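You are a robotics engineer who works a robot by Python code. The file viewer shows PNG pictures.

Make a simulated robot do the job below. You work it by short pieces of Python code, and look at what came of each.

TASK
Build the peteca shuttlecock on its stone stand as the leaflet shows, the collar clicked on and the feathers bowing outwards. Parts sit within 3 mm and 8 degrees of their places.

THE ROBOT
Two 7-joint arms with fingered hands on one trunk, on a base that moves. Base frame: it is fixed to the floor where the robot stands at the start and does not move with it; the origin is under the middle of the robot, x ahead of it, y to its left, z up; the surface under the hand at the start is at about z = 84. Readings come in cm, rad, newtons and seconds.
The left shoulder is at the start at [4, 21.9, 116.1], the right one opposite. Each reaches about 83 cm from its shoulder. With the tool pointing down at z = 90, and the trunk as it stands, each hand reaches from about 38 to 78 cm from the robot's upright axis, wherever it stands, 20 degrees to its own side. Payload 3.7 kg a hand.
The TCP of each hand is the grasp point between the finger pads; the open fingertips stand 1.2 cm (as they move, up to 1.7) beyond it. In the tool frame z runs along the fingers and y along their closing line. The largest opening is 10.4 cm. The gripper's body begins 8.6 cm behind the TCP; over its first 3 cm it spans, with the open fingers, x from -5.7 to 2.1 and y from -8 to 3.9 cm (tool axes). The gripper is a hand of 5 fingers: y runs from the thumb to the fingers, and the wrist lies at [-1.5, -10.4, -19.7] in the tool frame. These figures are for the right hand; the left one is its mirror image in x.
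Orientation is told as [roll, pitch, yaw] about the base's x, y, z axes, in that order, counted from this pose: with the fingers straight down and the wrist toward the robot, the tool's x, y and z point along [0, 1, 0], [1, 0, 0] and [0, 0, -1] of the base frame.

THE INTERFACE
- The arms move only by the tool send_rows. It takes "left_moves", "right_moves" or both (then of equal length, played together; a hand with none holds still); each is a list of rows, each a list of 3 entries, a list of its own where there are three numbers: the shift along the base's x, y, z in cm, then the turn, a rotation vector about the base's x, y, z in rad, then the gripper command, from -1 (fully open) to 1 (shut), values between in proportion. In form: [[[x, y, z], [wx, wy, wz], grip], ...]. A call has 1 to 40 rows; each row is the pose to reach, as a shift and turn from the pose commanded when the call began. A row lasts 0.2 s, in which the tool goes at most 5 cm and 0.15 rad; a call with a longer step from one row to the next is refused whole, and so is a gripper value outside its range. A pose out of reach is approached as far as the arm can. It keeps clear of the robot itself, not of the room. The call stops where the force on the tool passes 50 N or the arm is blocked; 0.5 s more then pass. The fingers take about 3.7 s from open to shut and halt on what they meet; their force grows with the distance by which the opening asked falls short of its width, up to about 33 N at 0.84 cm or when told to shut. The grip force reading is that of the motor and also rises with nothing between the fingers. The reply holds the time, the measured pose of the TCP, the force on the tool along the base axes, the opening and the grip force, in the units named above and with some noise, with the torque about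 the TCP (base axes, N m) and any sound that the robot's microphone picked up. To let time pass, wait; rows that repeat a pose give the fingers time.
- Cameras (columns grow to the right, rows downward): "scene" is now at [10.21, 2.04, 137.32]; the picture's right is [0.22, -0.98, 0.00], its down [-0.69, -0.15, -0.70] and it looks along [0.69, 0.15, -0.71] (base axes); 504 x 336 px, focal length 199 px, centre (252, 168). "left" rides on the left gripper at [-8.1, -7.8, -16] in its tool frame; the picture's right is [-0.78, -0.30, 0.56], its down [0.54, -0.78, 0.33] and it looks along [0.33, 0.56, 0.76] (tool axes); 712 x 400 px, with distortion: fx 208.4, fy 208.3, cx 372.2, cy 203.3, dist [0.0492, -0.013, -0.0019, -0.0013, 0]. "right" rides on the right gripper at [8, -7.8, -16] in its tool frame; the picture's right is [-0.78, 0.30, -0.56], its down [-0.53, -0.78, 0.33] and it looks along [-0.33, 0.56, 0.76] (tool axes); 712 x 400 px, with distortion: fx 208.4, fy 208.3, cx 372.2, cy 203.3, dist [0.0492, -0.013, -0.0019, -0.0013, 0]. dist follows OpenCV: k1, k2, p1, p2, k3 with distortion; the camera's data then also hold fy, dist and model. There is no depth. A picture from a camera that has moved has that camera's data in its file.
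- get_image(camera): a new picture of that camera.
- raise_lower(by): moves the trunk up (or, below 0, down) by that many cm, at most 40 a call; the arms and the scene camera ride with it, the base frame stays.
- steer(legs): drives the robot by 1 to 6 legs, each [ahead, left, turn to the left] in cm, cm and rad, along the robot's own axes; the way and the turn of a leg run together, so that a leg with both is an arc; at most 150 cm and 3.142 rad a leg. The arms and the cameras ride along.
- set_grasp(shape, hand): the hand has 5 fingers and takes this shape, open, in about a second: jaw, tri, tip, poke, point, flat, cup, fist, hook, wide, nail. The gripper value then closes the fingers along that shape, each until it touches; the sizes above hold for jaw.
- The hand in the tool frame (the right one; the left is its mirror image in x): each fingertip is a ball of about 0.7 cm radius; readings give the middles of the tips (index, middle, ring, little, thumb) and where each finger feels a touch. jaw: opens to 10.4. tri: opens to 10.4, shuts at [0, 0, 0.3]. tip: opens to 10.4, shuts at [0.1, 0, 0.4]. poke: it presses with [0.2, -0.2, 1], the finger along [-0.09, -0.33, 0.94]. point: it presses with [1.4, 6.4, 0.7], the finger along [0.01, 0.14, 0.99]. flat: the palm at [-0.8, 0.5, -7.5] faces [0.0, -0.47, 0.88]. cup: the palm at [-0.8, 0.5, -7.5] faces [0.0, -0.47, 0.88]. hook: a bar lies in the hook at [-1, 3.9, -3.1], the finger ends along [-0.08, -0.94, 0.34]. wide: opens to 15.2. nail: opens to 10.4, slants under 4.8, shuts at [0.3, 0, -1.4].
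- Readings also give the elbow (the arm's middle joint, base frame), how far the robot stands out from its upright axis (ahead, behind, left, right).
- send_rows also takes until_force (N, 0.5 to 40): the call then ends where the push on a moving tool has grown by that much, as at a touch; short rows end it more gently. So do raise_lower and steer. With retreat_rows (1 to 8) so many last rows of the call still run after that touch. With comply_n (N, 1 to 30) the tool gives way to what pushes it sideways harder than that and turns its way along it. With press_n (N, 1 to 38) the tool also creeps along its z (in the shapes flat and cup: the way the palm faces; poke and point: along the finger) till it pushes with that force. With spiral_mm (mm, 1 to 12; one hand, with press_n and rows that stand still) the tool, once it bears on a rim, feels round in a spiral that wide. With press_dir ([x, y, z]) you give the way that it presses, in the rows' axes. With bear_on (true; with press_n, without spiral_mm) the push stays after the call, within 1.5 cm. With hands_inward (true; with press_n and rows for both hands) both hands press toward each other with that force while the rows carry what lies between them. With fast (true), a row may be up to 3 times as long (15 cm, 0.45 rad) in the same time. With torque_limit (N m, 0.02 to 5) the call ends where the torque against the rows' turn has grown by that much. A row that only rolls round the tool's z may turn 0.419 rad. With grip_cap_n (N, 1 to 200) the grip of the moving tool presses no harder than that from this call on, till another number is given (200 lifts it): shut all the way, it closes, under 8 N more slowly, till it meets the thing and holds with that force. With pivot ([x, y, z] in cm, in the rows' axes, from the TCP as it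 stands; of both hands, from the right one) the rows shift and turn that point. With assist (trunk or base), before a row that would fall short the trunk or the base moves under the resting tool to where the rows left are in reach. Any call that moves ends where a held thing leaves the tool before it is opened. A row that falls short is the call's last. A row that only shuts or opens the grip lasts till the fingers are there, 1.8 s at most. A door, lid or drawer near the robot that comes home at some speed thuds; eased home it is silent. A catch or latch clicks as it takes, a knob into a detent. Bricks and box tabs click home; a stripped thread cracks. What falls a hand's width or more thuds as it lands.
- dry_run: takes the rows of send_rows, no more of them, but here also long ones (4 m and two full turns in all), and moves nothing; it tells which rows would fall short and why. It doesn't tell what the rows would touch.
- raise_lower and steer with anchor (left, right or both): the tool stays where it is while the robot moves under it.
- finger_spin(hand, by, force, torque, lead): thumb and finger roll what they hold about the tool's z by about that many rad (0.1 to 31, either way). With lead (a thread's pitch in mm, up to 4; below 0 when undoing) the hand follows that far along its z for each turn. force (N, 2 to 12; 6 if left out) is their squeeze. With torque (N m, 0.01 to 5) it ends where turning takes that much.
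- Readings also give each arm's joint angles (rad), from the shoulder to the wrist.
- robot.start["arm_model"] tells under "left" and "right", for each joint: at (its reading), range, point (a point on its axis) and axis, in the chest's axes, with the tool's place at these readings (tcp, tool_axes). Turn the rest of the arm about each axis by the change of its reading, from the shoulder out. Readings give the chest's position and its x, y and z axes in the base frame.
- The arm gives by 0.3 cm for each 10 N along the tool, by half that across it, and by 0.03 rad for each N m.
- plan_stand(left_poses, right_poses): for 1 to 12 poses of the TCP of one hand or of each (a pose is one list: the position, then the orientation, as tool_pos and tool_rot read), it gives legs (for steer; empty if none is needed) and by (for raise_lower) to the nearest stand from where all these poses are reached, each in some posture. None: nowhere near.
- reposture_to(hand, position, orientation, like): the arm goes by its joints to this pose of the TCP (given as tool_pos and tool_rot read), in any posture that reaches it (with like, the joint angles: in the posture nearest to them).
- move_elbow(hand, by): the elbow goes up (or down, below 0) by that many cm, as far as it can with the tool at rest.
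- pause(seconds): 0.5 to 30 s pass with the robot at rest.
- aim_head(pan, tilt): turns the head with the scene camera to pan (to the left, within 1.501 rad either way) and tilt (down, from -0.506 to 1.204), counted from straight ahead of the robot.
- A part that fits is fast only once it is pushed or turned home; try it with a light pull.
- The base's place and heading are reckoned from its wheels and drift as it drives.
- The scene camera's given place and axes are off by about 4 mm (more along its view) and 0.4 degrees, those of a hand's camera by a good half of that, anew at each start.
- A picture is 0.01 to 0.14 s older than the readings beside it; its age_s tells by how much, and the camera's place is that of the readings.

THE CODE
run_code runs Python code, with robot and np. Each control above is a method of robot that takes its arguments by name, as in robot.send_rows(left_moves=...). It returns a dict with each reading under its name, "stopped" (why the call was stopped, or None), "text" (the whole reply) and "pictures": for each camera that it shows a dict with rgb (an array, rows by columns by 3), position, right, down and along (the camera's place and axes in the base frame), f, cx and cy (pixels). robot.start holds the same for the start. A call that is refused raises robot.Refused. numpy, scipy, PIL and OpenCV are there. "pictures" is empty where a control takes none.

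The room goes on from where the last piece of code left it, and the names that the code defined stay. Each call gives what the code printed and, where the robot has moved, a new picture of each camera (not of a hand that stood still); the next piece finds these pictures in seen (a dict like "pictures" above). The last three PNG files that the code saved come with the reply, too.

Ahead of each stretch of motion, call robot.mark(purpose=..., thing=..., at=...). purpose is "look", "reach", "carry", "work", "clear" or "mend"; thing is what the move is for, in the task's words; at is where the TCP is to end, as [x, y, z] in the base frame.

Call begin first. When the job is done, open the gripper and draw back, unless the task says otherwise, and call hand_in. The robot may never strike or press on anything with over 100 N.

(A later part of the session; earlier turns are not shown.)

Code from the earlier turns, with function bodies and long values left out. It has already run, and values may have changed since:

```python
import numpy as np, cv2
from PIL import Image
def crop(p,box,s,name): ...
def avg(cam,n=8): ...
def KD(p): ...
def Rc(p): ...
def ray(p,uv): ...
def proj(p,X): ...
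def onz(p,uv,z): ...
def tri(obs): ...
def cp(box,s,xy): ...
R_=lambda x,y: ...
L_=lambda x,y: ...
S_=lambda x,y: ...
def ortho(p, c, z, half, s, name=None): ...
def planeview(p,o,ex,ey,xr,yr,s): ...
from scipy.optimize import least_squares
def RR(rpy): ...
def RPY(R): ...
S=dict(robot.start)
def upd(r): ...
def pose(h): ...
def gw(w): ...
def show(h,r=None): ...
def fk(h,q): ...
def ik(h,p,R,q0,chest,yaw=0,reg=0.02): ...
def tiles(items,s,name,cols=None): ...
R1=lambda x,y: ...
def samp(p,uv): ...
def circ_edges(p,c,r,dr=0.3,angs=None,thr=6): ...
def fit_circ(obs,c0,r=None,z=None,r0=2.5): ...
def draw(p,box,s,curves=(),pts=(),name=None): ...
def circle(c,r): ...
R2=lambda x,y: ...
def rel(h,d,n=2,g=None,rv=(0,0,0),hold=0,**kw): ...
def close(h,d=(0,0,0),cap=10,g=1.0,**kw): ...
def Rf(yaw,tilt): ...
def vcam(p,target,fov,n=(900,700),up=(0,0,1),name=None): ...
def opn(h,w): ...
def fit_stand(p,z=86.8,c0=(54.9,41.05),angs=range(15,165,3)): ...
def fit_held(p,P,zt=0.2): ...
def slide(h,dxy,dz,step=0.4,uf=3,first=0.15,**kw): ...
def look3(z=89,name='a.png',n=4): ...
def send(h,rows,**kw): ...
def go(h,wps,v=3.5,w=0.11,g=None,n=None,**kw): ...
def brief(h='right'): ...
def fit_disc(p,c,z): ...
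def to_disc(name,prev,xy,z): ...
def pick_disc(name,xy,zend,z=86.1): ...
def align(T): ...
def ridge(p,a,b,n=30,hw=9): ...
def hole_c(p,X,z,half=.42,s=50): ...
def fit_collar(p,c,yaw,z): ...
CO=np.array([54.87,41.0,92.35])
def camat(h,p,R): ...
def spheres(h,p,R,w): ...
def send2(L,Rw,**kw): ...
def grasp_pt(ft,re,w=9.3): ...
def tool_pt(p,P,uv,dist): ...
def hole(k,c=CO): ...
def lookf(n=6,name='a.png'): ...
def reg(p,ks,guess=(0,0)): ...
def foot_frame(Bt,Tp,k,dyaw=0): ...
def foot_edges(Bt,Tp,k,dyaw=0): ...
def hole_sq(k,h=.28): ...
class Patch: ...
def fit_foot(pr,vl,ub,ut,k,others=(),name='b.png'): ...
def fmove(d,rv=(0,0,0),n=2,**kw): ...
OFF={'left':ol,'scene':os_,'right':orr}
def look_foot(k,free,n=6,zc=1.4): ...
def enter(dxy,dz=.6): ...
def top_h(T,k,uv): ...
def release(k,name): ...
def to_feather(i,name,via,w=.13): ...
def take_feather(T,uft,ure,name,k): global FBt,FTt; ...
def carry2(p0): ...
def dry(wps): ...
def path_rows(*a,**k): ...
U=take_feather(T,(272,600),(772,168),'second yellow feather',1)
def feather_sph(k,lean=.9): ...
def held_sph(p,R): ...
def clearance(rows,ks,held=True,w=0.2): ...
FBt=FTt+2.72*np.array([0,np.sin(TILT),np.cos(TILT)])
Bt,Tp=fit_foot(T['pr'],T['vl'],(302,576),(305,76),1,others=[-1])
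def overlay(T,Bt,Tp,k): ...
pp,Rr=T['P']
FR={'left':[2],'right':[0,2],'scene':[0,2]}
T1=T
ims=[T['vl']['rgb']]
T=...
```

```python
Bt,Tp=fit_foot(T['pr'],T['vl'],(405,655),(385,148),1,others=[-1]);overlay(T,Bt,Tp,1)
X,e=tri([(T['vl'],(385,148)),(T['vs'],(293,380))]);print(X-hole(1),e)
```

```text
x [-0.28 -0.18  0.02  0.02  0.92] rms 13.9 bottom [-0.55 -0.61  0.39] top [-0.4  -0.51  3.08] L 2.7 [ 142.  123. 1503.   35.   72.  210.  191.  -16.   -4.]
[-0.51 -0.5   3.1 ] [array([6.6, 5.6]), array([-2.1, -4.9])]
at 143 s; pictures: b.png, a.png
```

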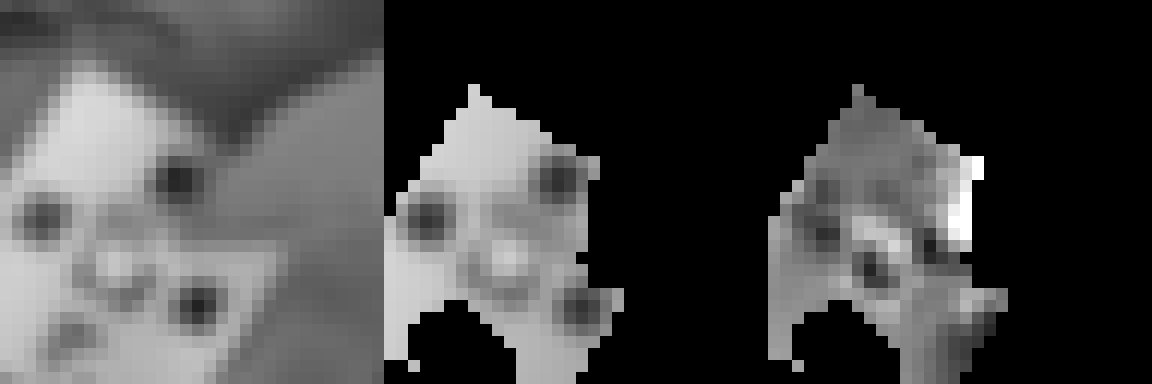

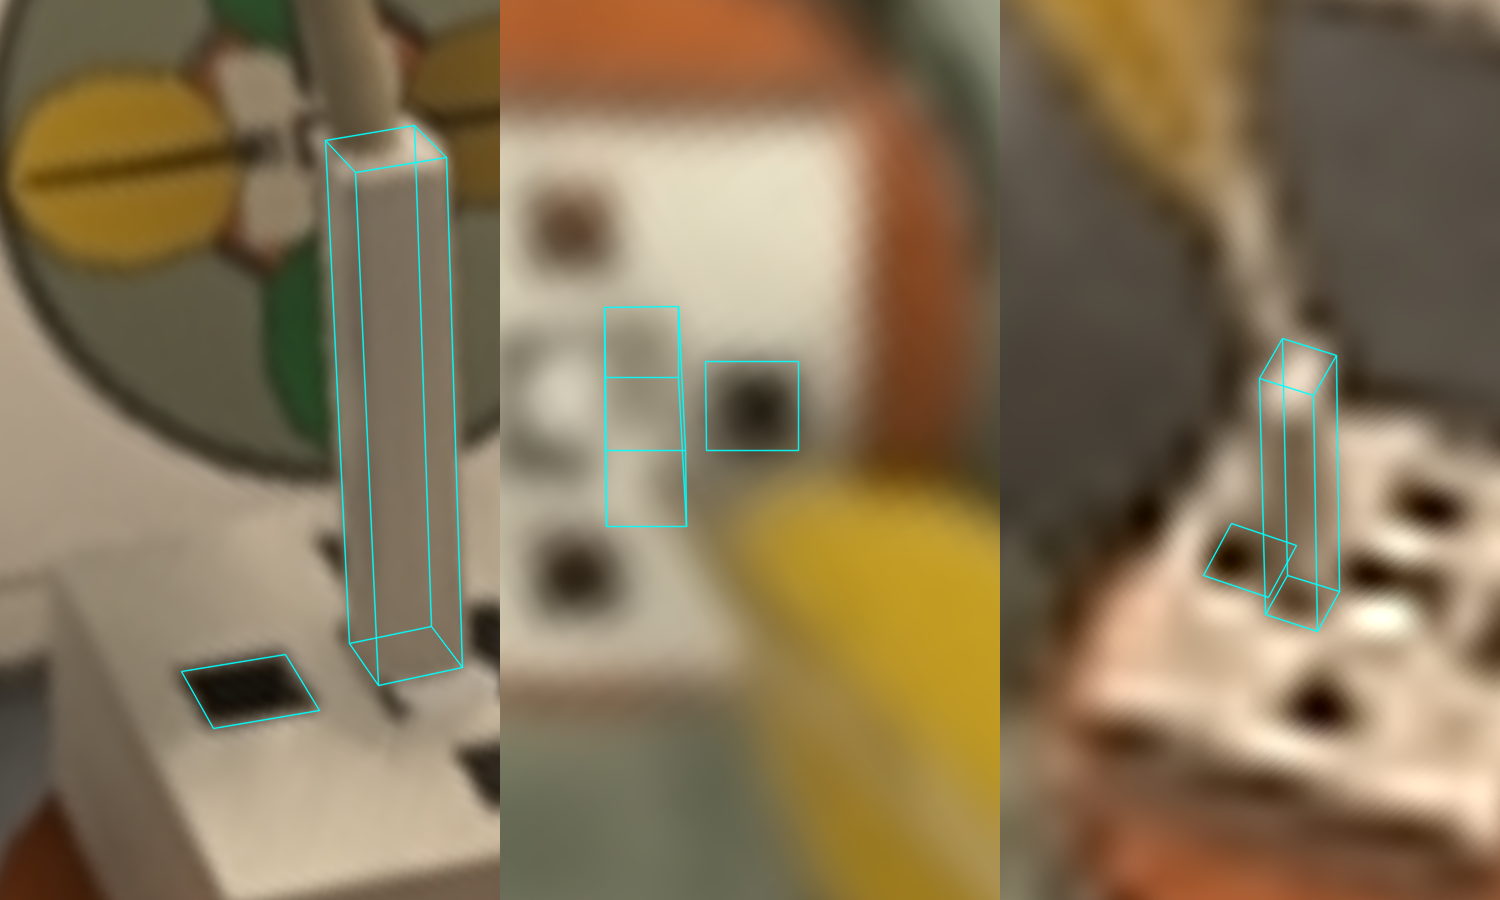

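```python
FBt=T['P'][1].T@(Bt+np.r_[OFF['right'],0]-T['P'][0]);print(FBt)
fmove((.55,.61,-.08),(.035,-.03,0),n=3); brief(); T=look_foot(1,FR)
```

```text
[ 0.38  1.05 12.76]
None 143.6 [55.22, 45.33, 105.11] [-0.025, 0.308, 1.515] F [1.0, 0.0, -0.9] w 0.01 ['right_touch: [[0.86, 0.05, 0.47], [-0.83, 0.01, 0.41], -, -, [0.1, -0.2, 0.22]]']
left [0.29 0.16] 0.0; right [0.14 0.28] 0.01; scene [-0.24 -0.04] 0.02;
at 144 s; pictures: scene, a.png
```

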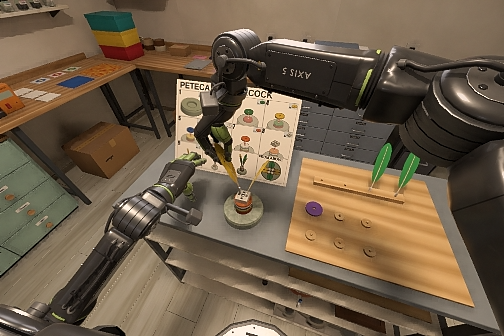

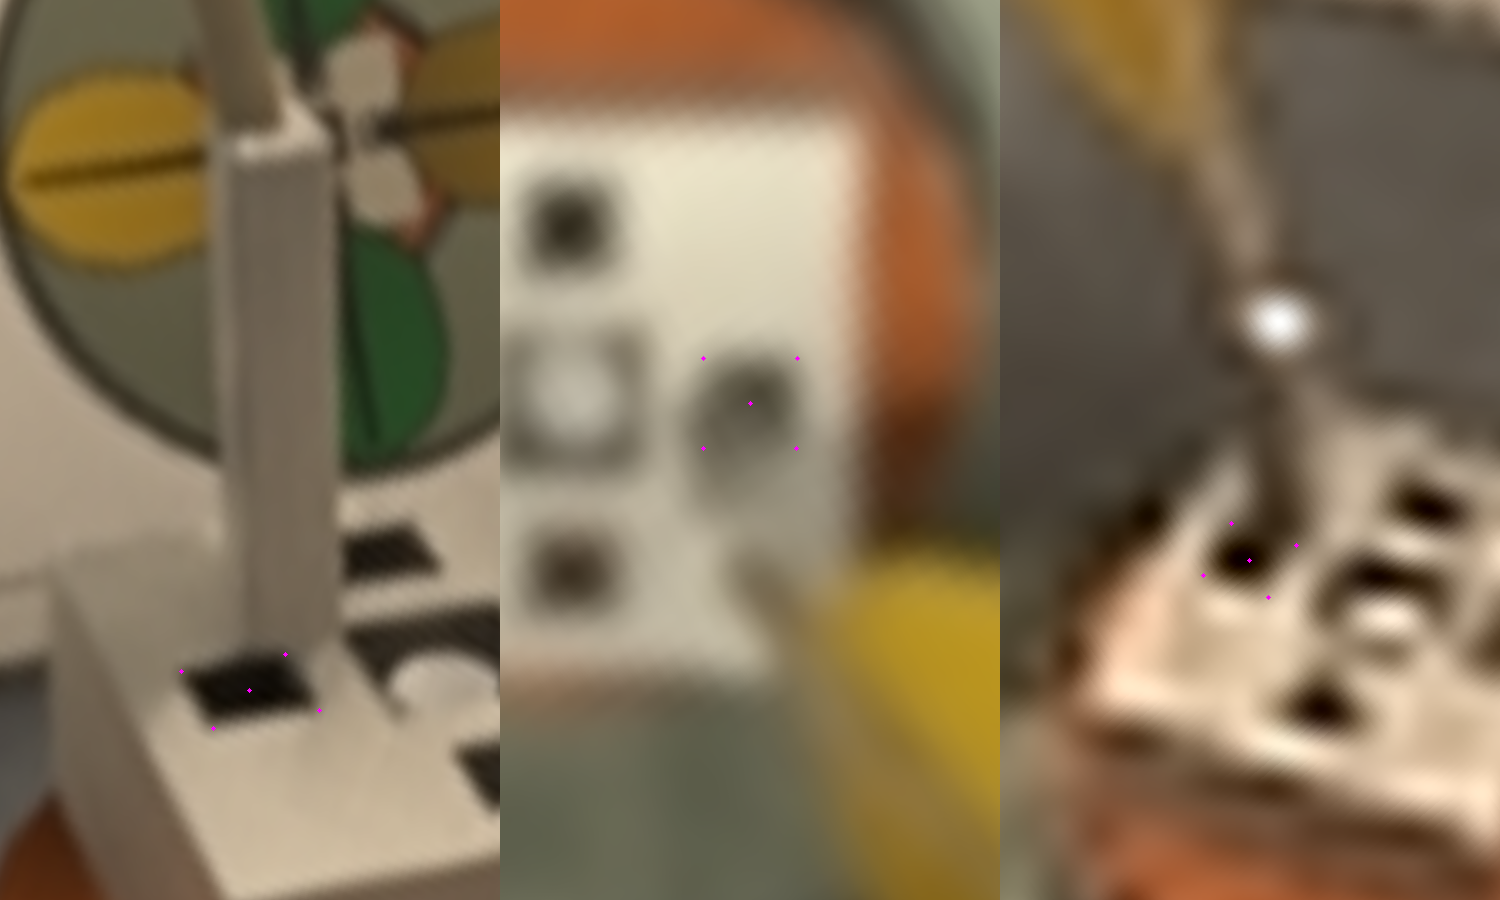

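```python
Bt,Tp=fit_foot(T['pr'],T['vl'],(283,627),(270,130),1,others=[-1]);overlay(T,Bt,Tp,1)
X,e=tri([(T['vl'],(270,130)),(T['vs'],(278,322))]);print(X-hole(1),e)
pp,Rr=T['P'];print('kin',pp+Rr@FBt-np.r_[OFF['right'],0]-hole(1))
tiles([(T1['right'],(305,215,385,275)),(T['right'],(305,215,385,275))],9,'c.png')
```

```text
x [ 0.16 -0.38  0.    0.01  0.84] rms 8.2 bottom [ 0.09 -0.22  0.28] top [-0.38  0.05  3.26] L 3.03 [120.  89. 110.  59.  66. 197. 191. -16.   1.]
[ 0.08 -0.18  3.  ] [array([8.5, 6.8]), array([-2.9, -6.1])]
kin [-0.09  0.12  0.28]
at 144 s; pictures: b.png, a.png, c.png
```

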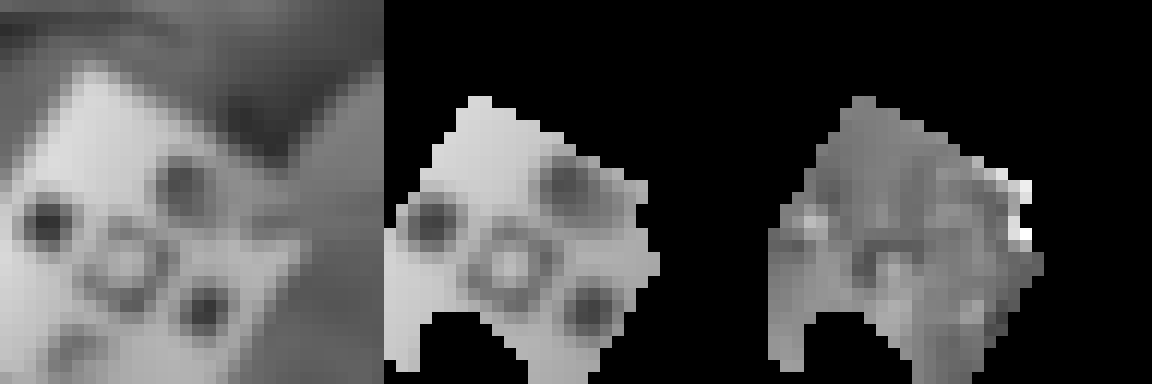

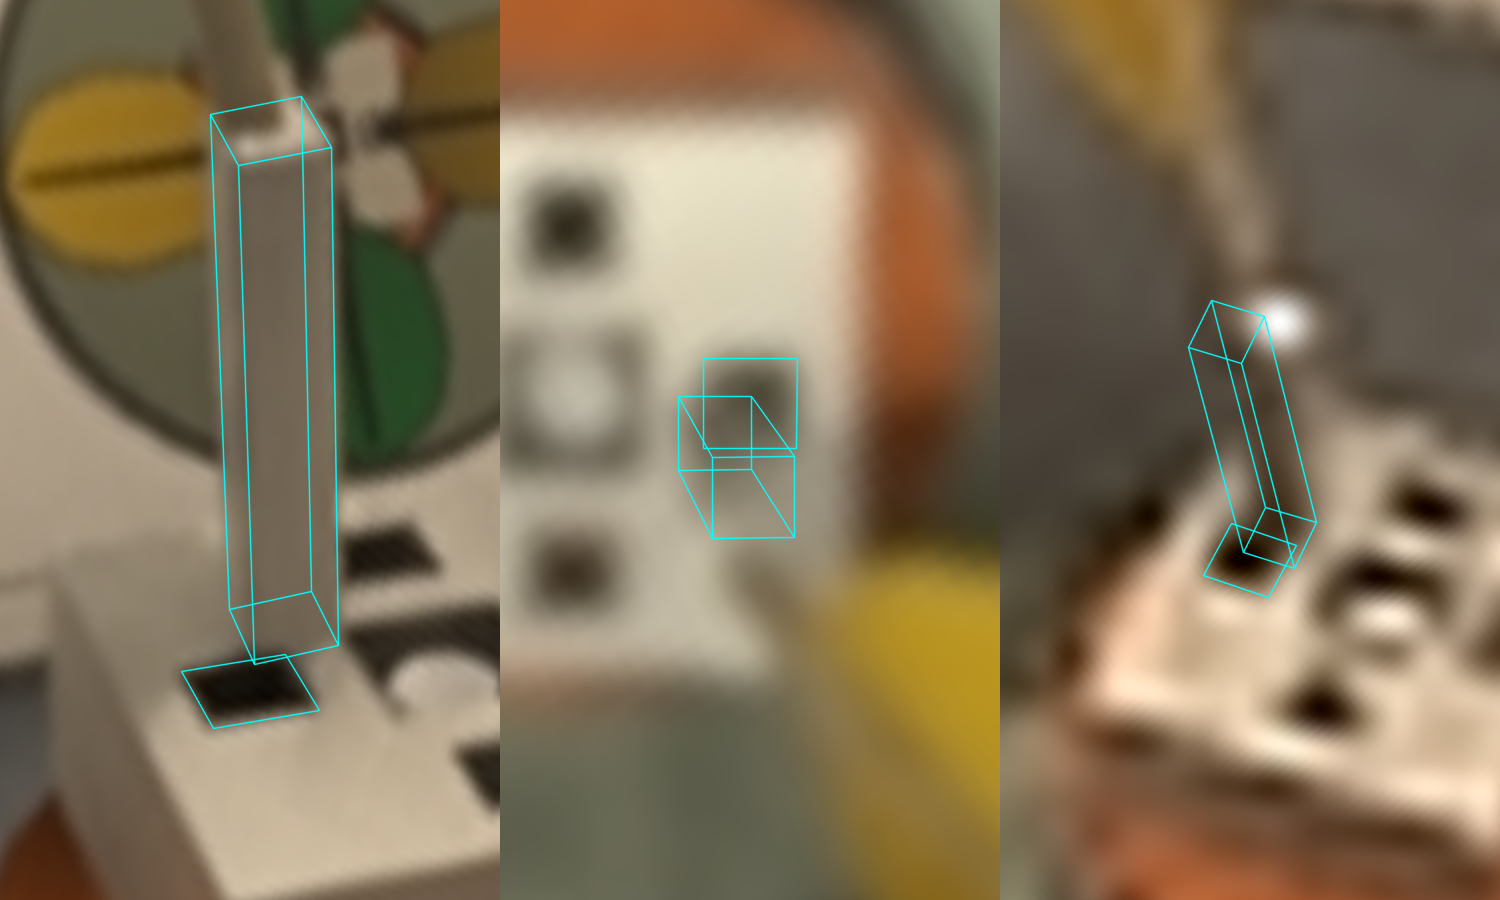

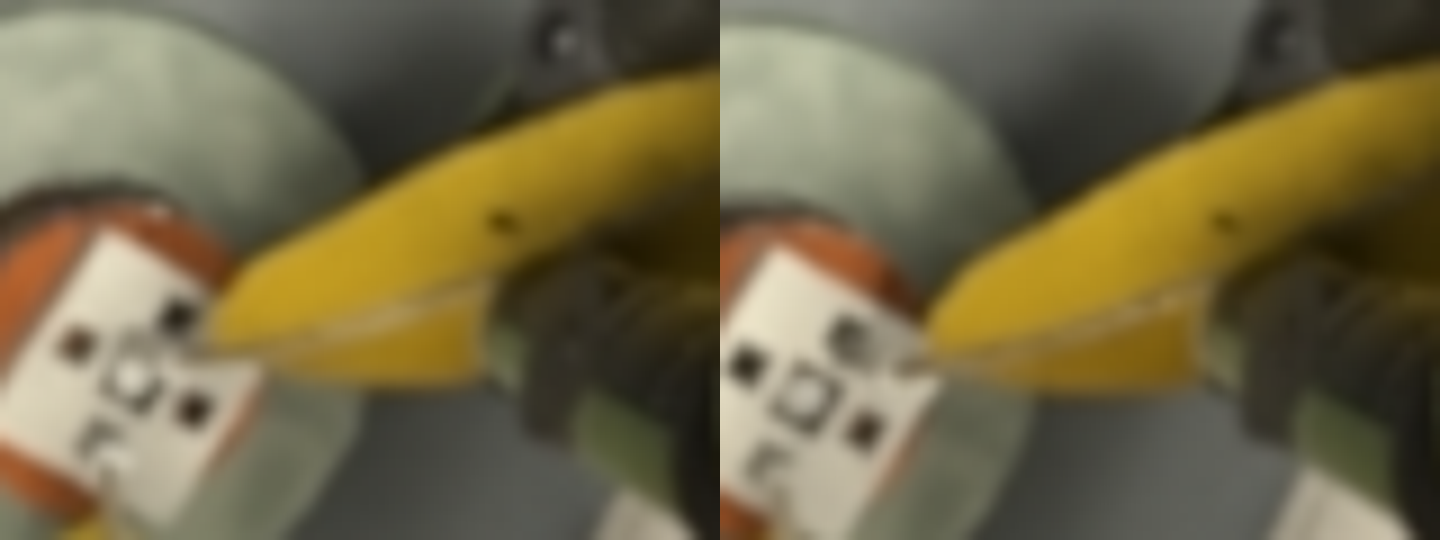

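```python
def fit_foot(T,ub,ut,k,others=(),L0=2.71):
    pr,vl=T['pr'],T['vl'];H=hole(k);o=vl['position'];hd=(H-o)*[1,1,0];D=np.linalg.norm(hd);hd/=D;rb,rt=ray(vl,ub),ray(vl,ut)
    pt=lambda r,d:o+r*(D+d)/(r@hd)
    P=Patch(pr,k);mask=(np.abs(P.Y[...,:2]).max(-1)<1.45)&(np.linalg.norm(P.X-H,axis=-1)<1.9)
    def seg(a,b,r):
        a,b=proj(pr,a),proj(pr,b);t=np.clip((P.UV-a)@(b-a)/((b-a)@(b-a)),0,1);return np.linalg.norm(P.UV-a-t[...,None]*(b-a),axis=-1)>r
    u=(H-CO)/1.08;mask&=seg(pt(rt,0)+[0,0,1.0]+.3*u,pt(rt,0)+[0,0,4]+1.0*u,3)
    for j in others:
        u=(hole(j)-CO)/1.08;mask&=seg(hole(j),hole(j)+[0,0,1.2],3.3)&seg(hole(j)+[0,0,1],hole(j)+[0,0,4]+.9*u,2.6)
    rgb=pr['rgb'][P.o[1]:P.o[1]+32,P.o[0]:P.o[0]+32].astype(float);sat=rgb[...,1]-rgb[...,2];mask&=sat<np.median(sat[mask])+12
    f=lambda x:np.r_[(P.render(pt(rb,x[0]),pt(rt,x[1]),x[2:4],x[4],mask)[0]-P.I)[mask],x[2:4]*200,np.ones(30)*40*(np.linalg.norm(pt(rb,x[0])-pt(rt,x[1]))-L0)]
    best=None
    for x0 in [(0,0),(.2,.2),(-.2,-.2)]:
        s=least_squares(lambda x:f(x-1),np.array([*x0,0,0,.8])+1,diff_step=.01,max_nfev=15,loss='soft_l1',f_scale=4)
        if best is None or s.cost<best.cost: best=s
    x=best.x-1;Bt,Tp=pt(rb,x[0]),pt(rt,x[1]);im,co=P.render(Bt,Tp,x[2:4],x[4],mask)
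    print('x',x,'rms',np.std(best.fun).round(1),'bottom',Bt-H,'top',Tp-H,'L',np.linalg.norm(Tp-Bt).round(2),co.round())
    out=np.hstack([P.I,np.where(mask,im,0),np.where(mask,128+3*(im-P.I),0)]);Image.fromarray(np.clip(out,0,255).astype(np.uint8)).resize((1152,384),Image.NEAREST).save('b.png')
    overlay(T,Bt,Tp,k);return Bt,Tp
Bt,Tp=fit_foot(T,(283,627),(270,130),1,others=[-1])
d=hole(1)-Bt
fmove((np.clip(d[0],-.12,0),np.clip(d[1],.15,.24),-.1)); brief(); T=look_foot(1,FR)
```

```text
x [-0.09 -0.25  0.    0.    0.87] rms 7.2 bottom [-0.15 -0.12  0.44] top [-0.27  0.01  3.2 ] L 2.77 [132.  86.  35.  55.  62. 200. 192. -16.   1.]
None 144.1 [55.35, 45.46, 105.18] [-0.024, 0.305, 1.515] F [0.4, 0.4, 0.1] w 0.01 ['right_touch: [[0.96, 0.1, 0.39], [-0.85, -0.05, 0.37], -, -, [0.04, -0.2, 0.29]]']
left [0.29 0.16] 0.0; right [0.1  0.44] 0.01; scene [-0.24 -0.04] 0.02;
at 144 s; pictures: scene, b.png, a.png
```

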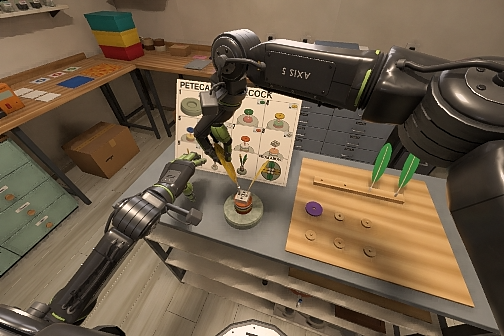

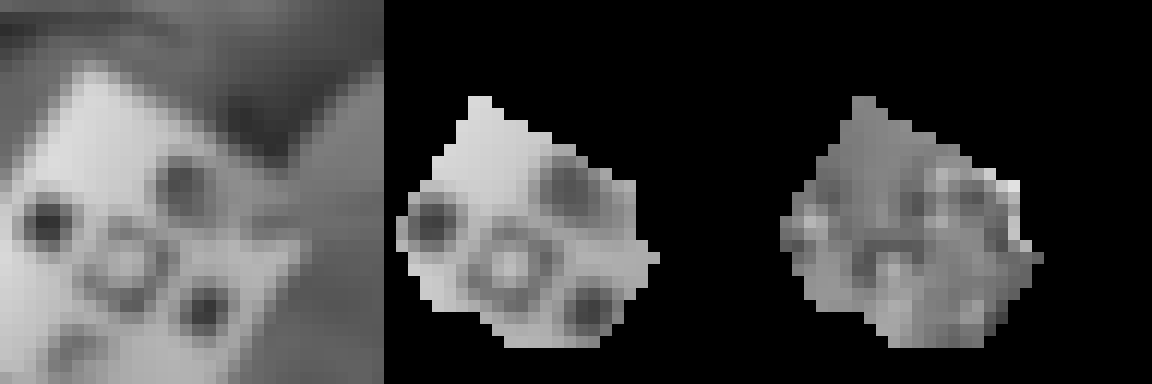

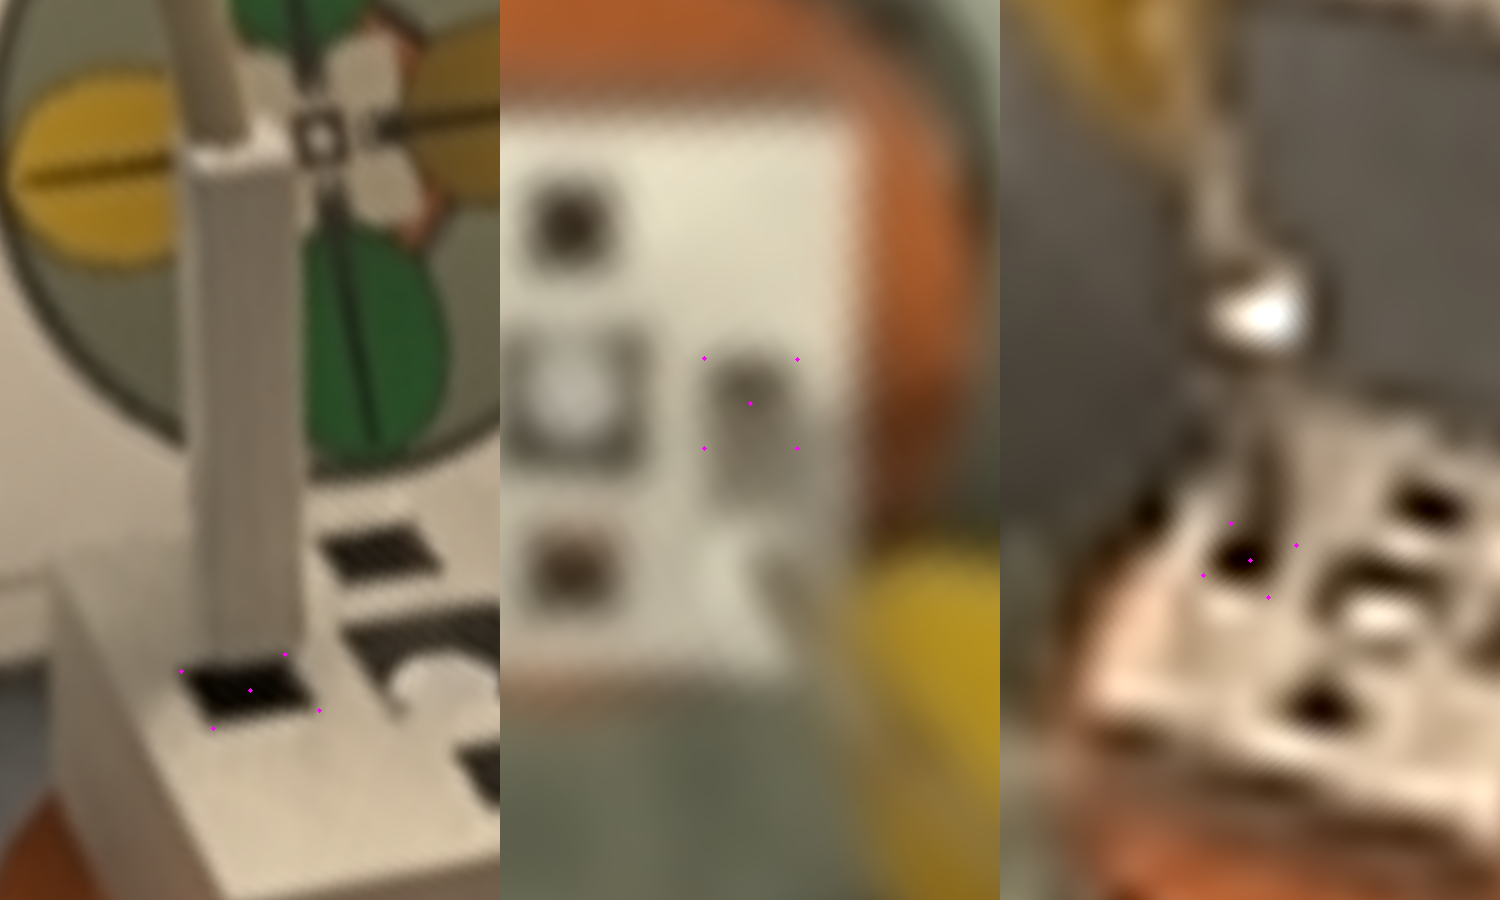

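```python
Bt,Tp=fit_foot(T,(250,638),(238,148),1,others=[-1])
for o in [(T['vs'],(262,313)),(T['vr'],(248,551))]:
    X,e=tri([(T['vl'],(238,148)),o]);print(X-hole(1),e)
def at_depth(T,k,uv,d):
    H=hole(k);o=T['vl']['position'];hd=(H-o)*[1,1,0];D=np.linalg.norm(hd);r=ray(T['vl'],uv);return o+r*(D+d)/(r@hd/D)
ims=[]
for db,dt in [(-.1,-.2),(0,-.1),(.1,0.0),(.15,.15)]:
    B_,T_=at_depth(T,1,(250,638),db),at_depth(T,1,(238,148),dt);print(db,dt,B_-hole(1),np.linalg.norm(B_-T_))
    ims.append(draw(T['vr'],(130,280,380,680),1.5,curves=foot_edges(B_,T_,1)[:2]))
Image.fromarray(np.hstack(ims)).save('c.png')
I=T['vr']['rgb'].astype(float).mean(2);print(I[310:640:12,235:265].mean(1).round());print(I[310-178:640-178:12,58:88].mean(1).round())
```

```text
x [-0.12 -0.29 -0.01  0.    0.85] rms 6.9 bottom [-0.12  0.04  0.39] top [-0.25  0.16  3.13] L 2.75 [130.  92.  36.  57.  51. 194. 192. -14.   1.]
[ 0.17 -0.03  2.91] [array([4.4, 3.5]), array([-1.5, -3.2])]
[0.01 0.02 3.  ] [array([5.8, 0.6]), array([4.6, 1.7])]
-0.1 -0.2 [-0.09  0.03  0.38] 2.7178220684134766
0 -0.1 [-0.   -0.    0.31] 2.7364461576906405
0.1 0.0 [ 0.09 -0.04  0.25] 2.7550704165052213
0.15 0.15 [ 0.14 -0.06  0.22] 2.7188502509620047
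[199. 194. 184. 163. 133. 104.  85.  83.  89.  96. 100. 102. 105. 108. 112. 119. 130. 146. 161. 167. 164. 157. 155. 158. 164. 170. 174. 177.]
[181. 197. 197. 178. 144. 107.  71.  51.  46.  54.  76. 107. 144. 171. 183. 182. 171. 161. 158. 162. 168. 172. 173. 167. 154. 132. 108.  99.]
at 144 s; pictures: b.png, a.png, c.png
```

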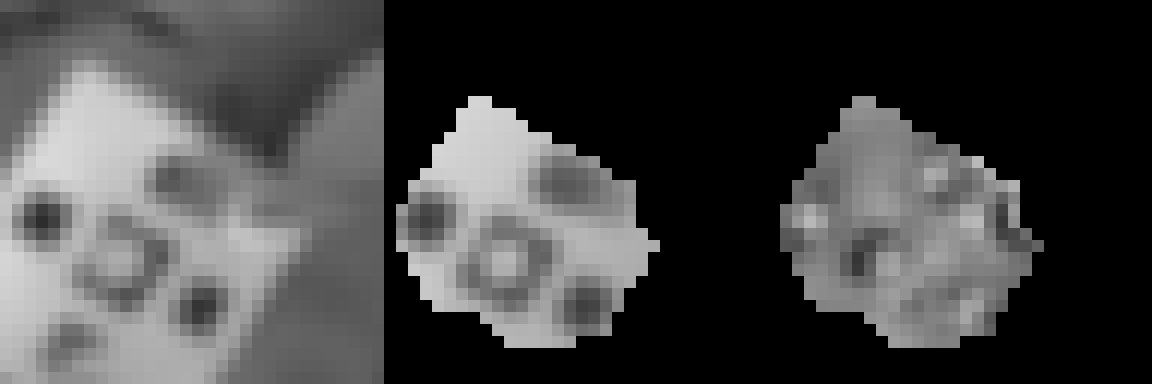

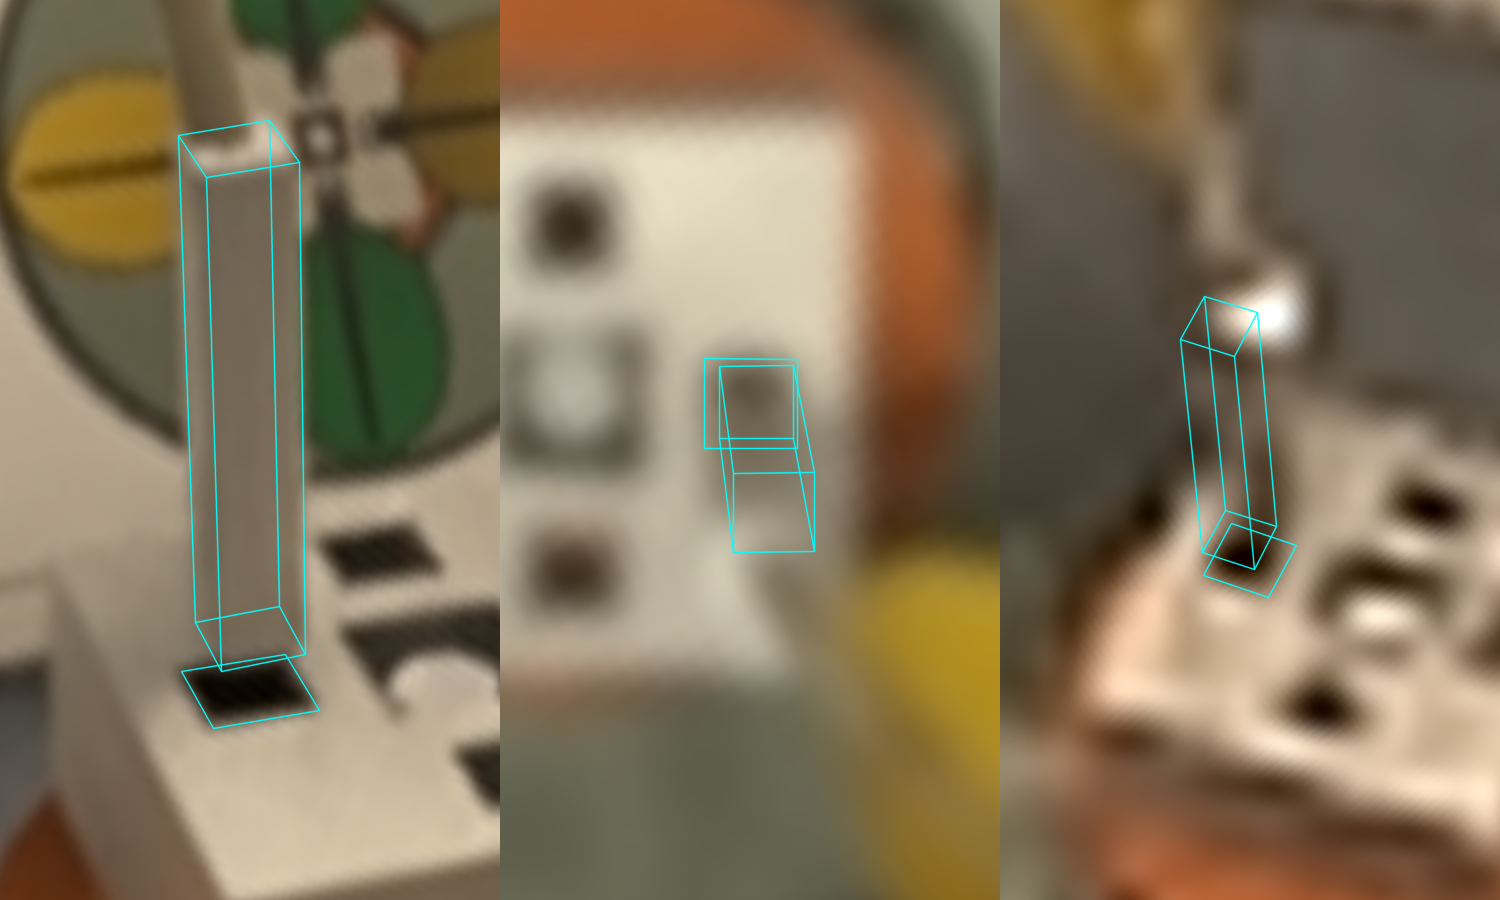

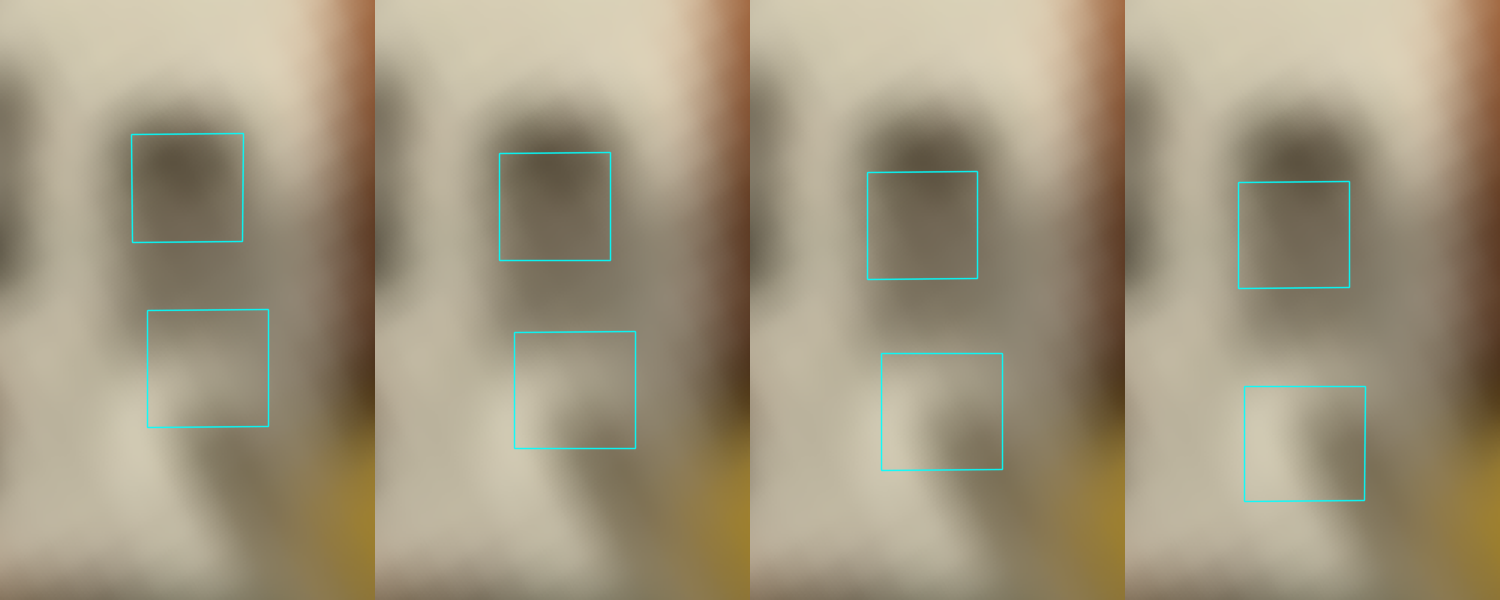

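```python
enter((-.03,.01),.6); brief(); T=look_foot(1,FR)
```

```text
None 145.2 [55.25, 45.47, 104.44] [-0.024, 0.307, 1.514] F [-0.3, 0.3, 0.6] w 0.01 ['right_touch: [[0.84, 0.08, 0.41], [-0.77, 0.01, 0.41], -, -, [0.05, -0.17, 0.28]]']
left [0.29 0.16] 0.0; right [0.18 0.33] 0.01; scene [-0.23 -0.03] 0.02;
at 145 s; pictures: scene, right, a.png
```

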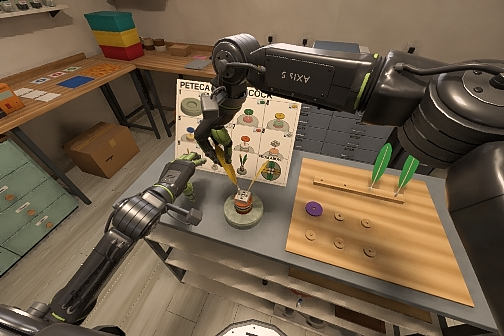

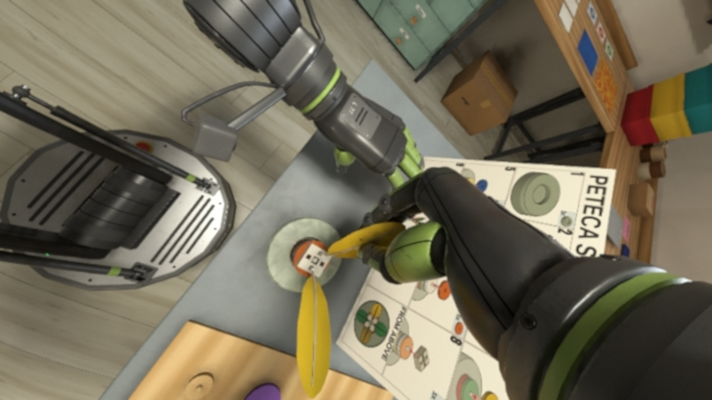

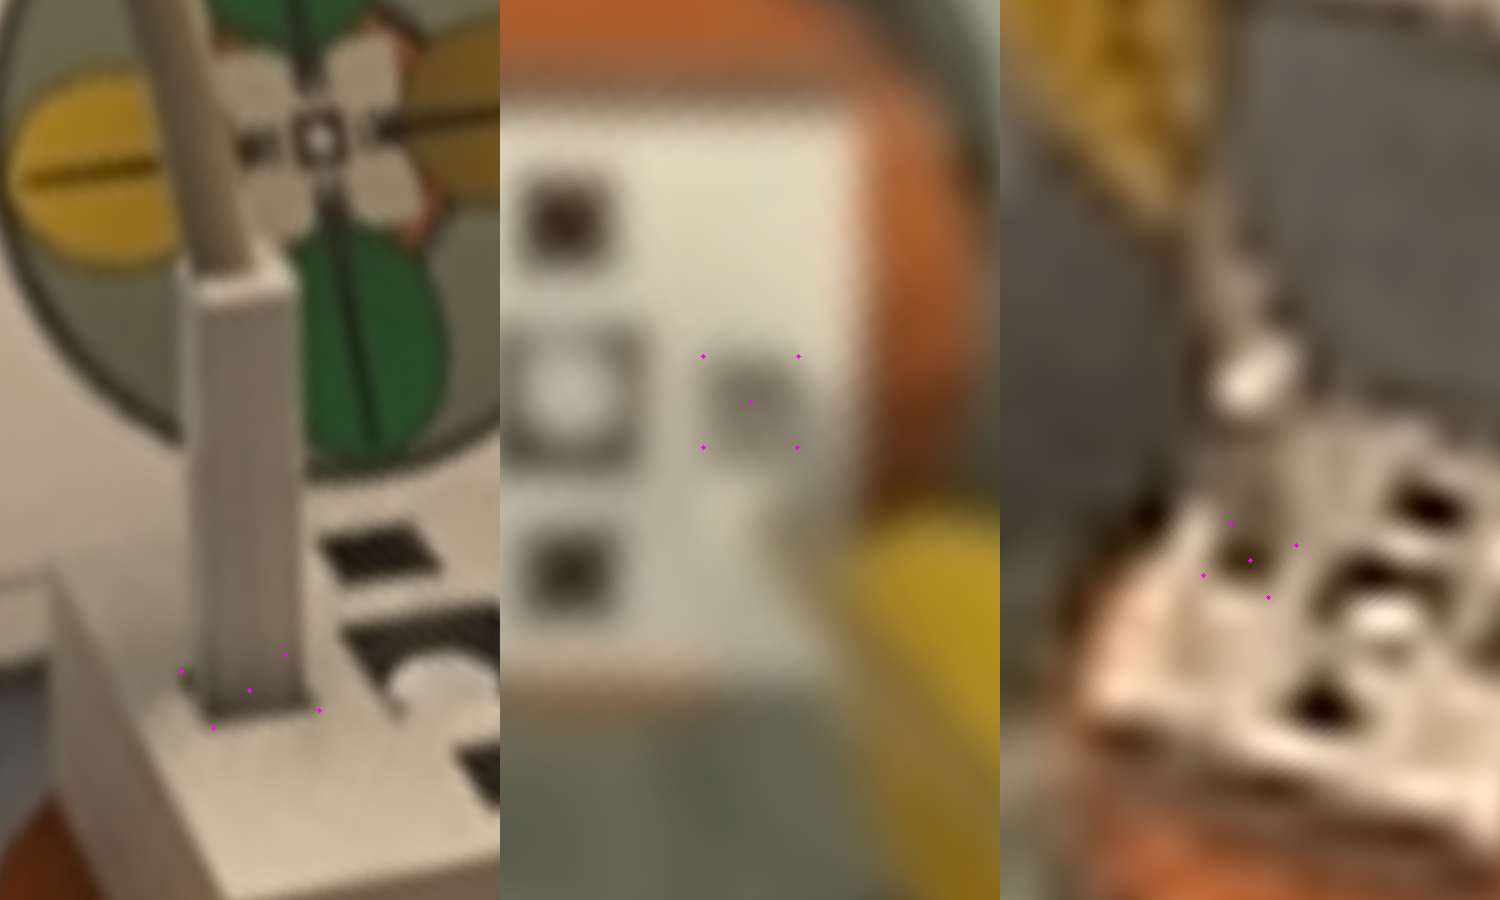

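```python
print(top_h(T,1,(240,280)))
fmove((0,-.03,-1.35),(0,0,.06),n=6,until_force=3); brief(); T=look_foot(1,FR)
print([(v,top_h(T,1,(250,v))[2].round(2)) for v in [450,480,500]])
```

```text
[0.02 0.04 2.32]
None 146.8 [55.11, 45.45, 103.24] [-0.033, 0.299, 1.573] F [-0.1, 0.9, 2.4] w 0.02 ['right_touch: [[0.85, 0.07, 0.43], [-0.96, -0.03, 0.4], -, -, [-0.01, -0.25, 0.27]]']
left [0.3  0.15] 0.0; right [0.13 0.44] 0.01; scene [-0.2  -0.04] 0.02; 
[(450, np.float64(1.4)), (480, np.float64(1.23)), (500, np.float64(1.12))]
at 147 s; pictures: scene, right, a.png
```

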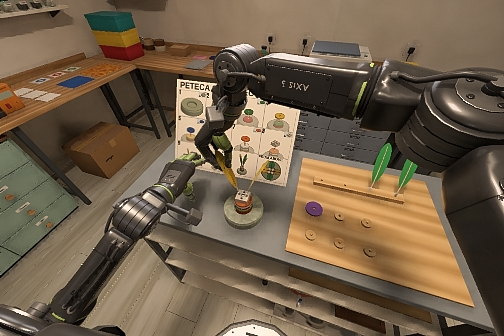

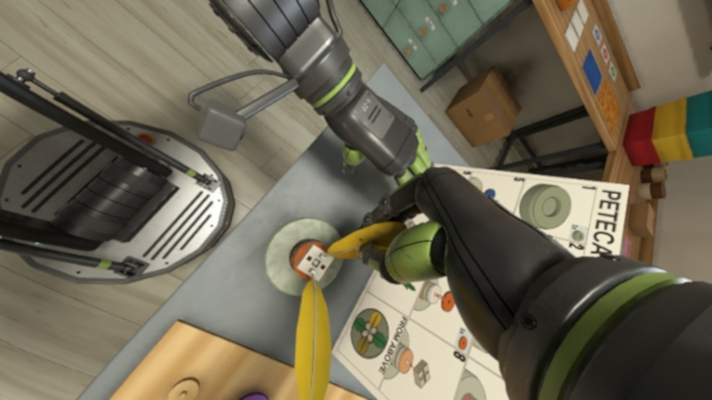

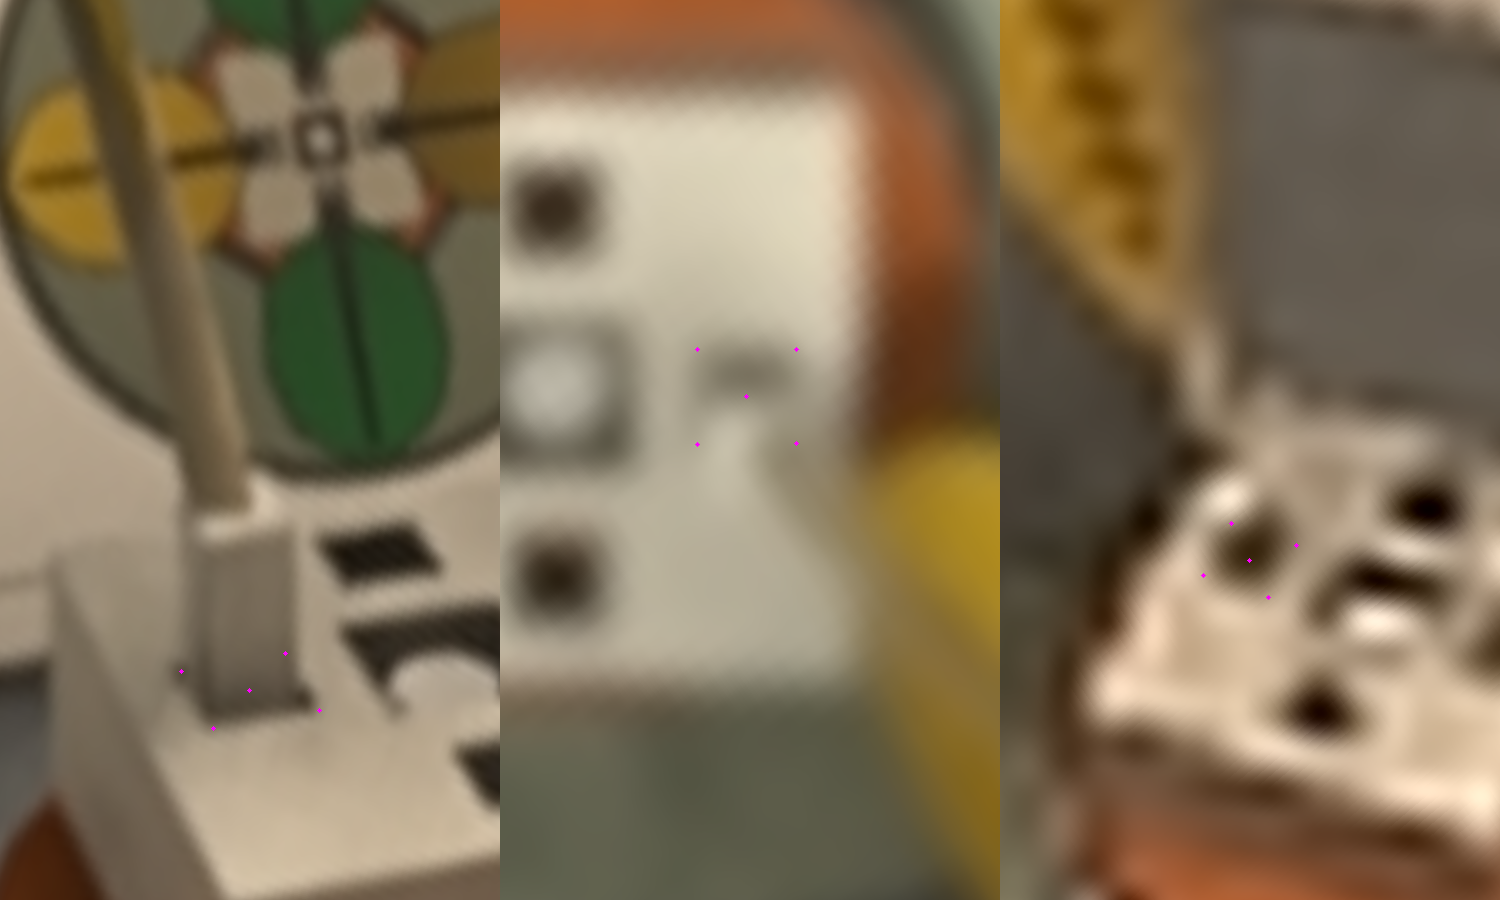

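```python
print(release(1,'second yellow feather')); print(S['right_joint angles'],S['chest position'])
T=look_foot(1,FR);A29=T
crop(T['scene'],(190,100,300,240),6,'b.png')
```

```text
None 148.3 [55.11, 45.39, 103.06] [-0.033, 0.299, 1.573] F [-0.9, -1.4, -0.6] w 3.49 []
None 150.1 [55.24, 49.04, 109.89] [-0.028, 0.302, 1.575] F [0.5, 0.6, -0.6] w 3.5 []
True
[1.969, -0.309, -1.599, 0.845, -1.075, 1.381, 2.726] [12.18, 29.36, 115.65]
left [0.31 0.14] 0.0; right [0.19 0.56] 0.01; scene [-0.18 -0.05] 0.02;
at 150 s; pictures: scene, right, a.png, b.png
```

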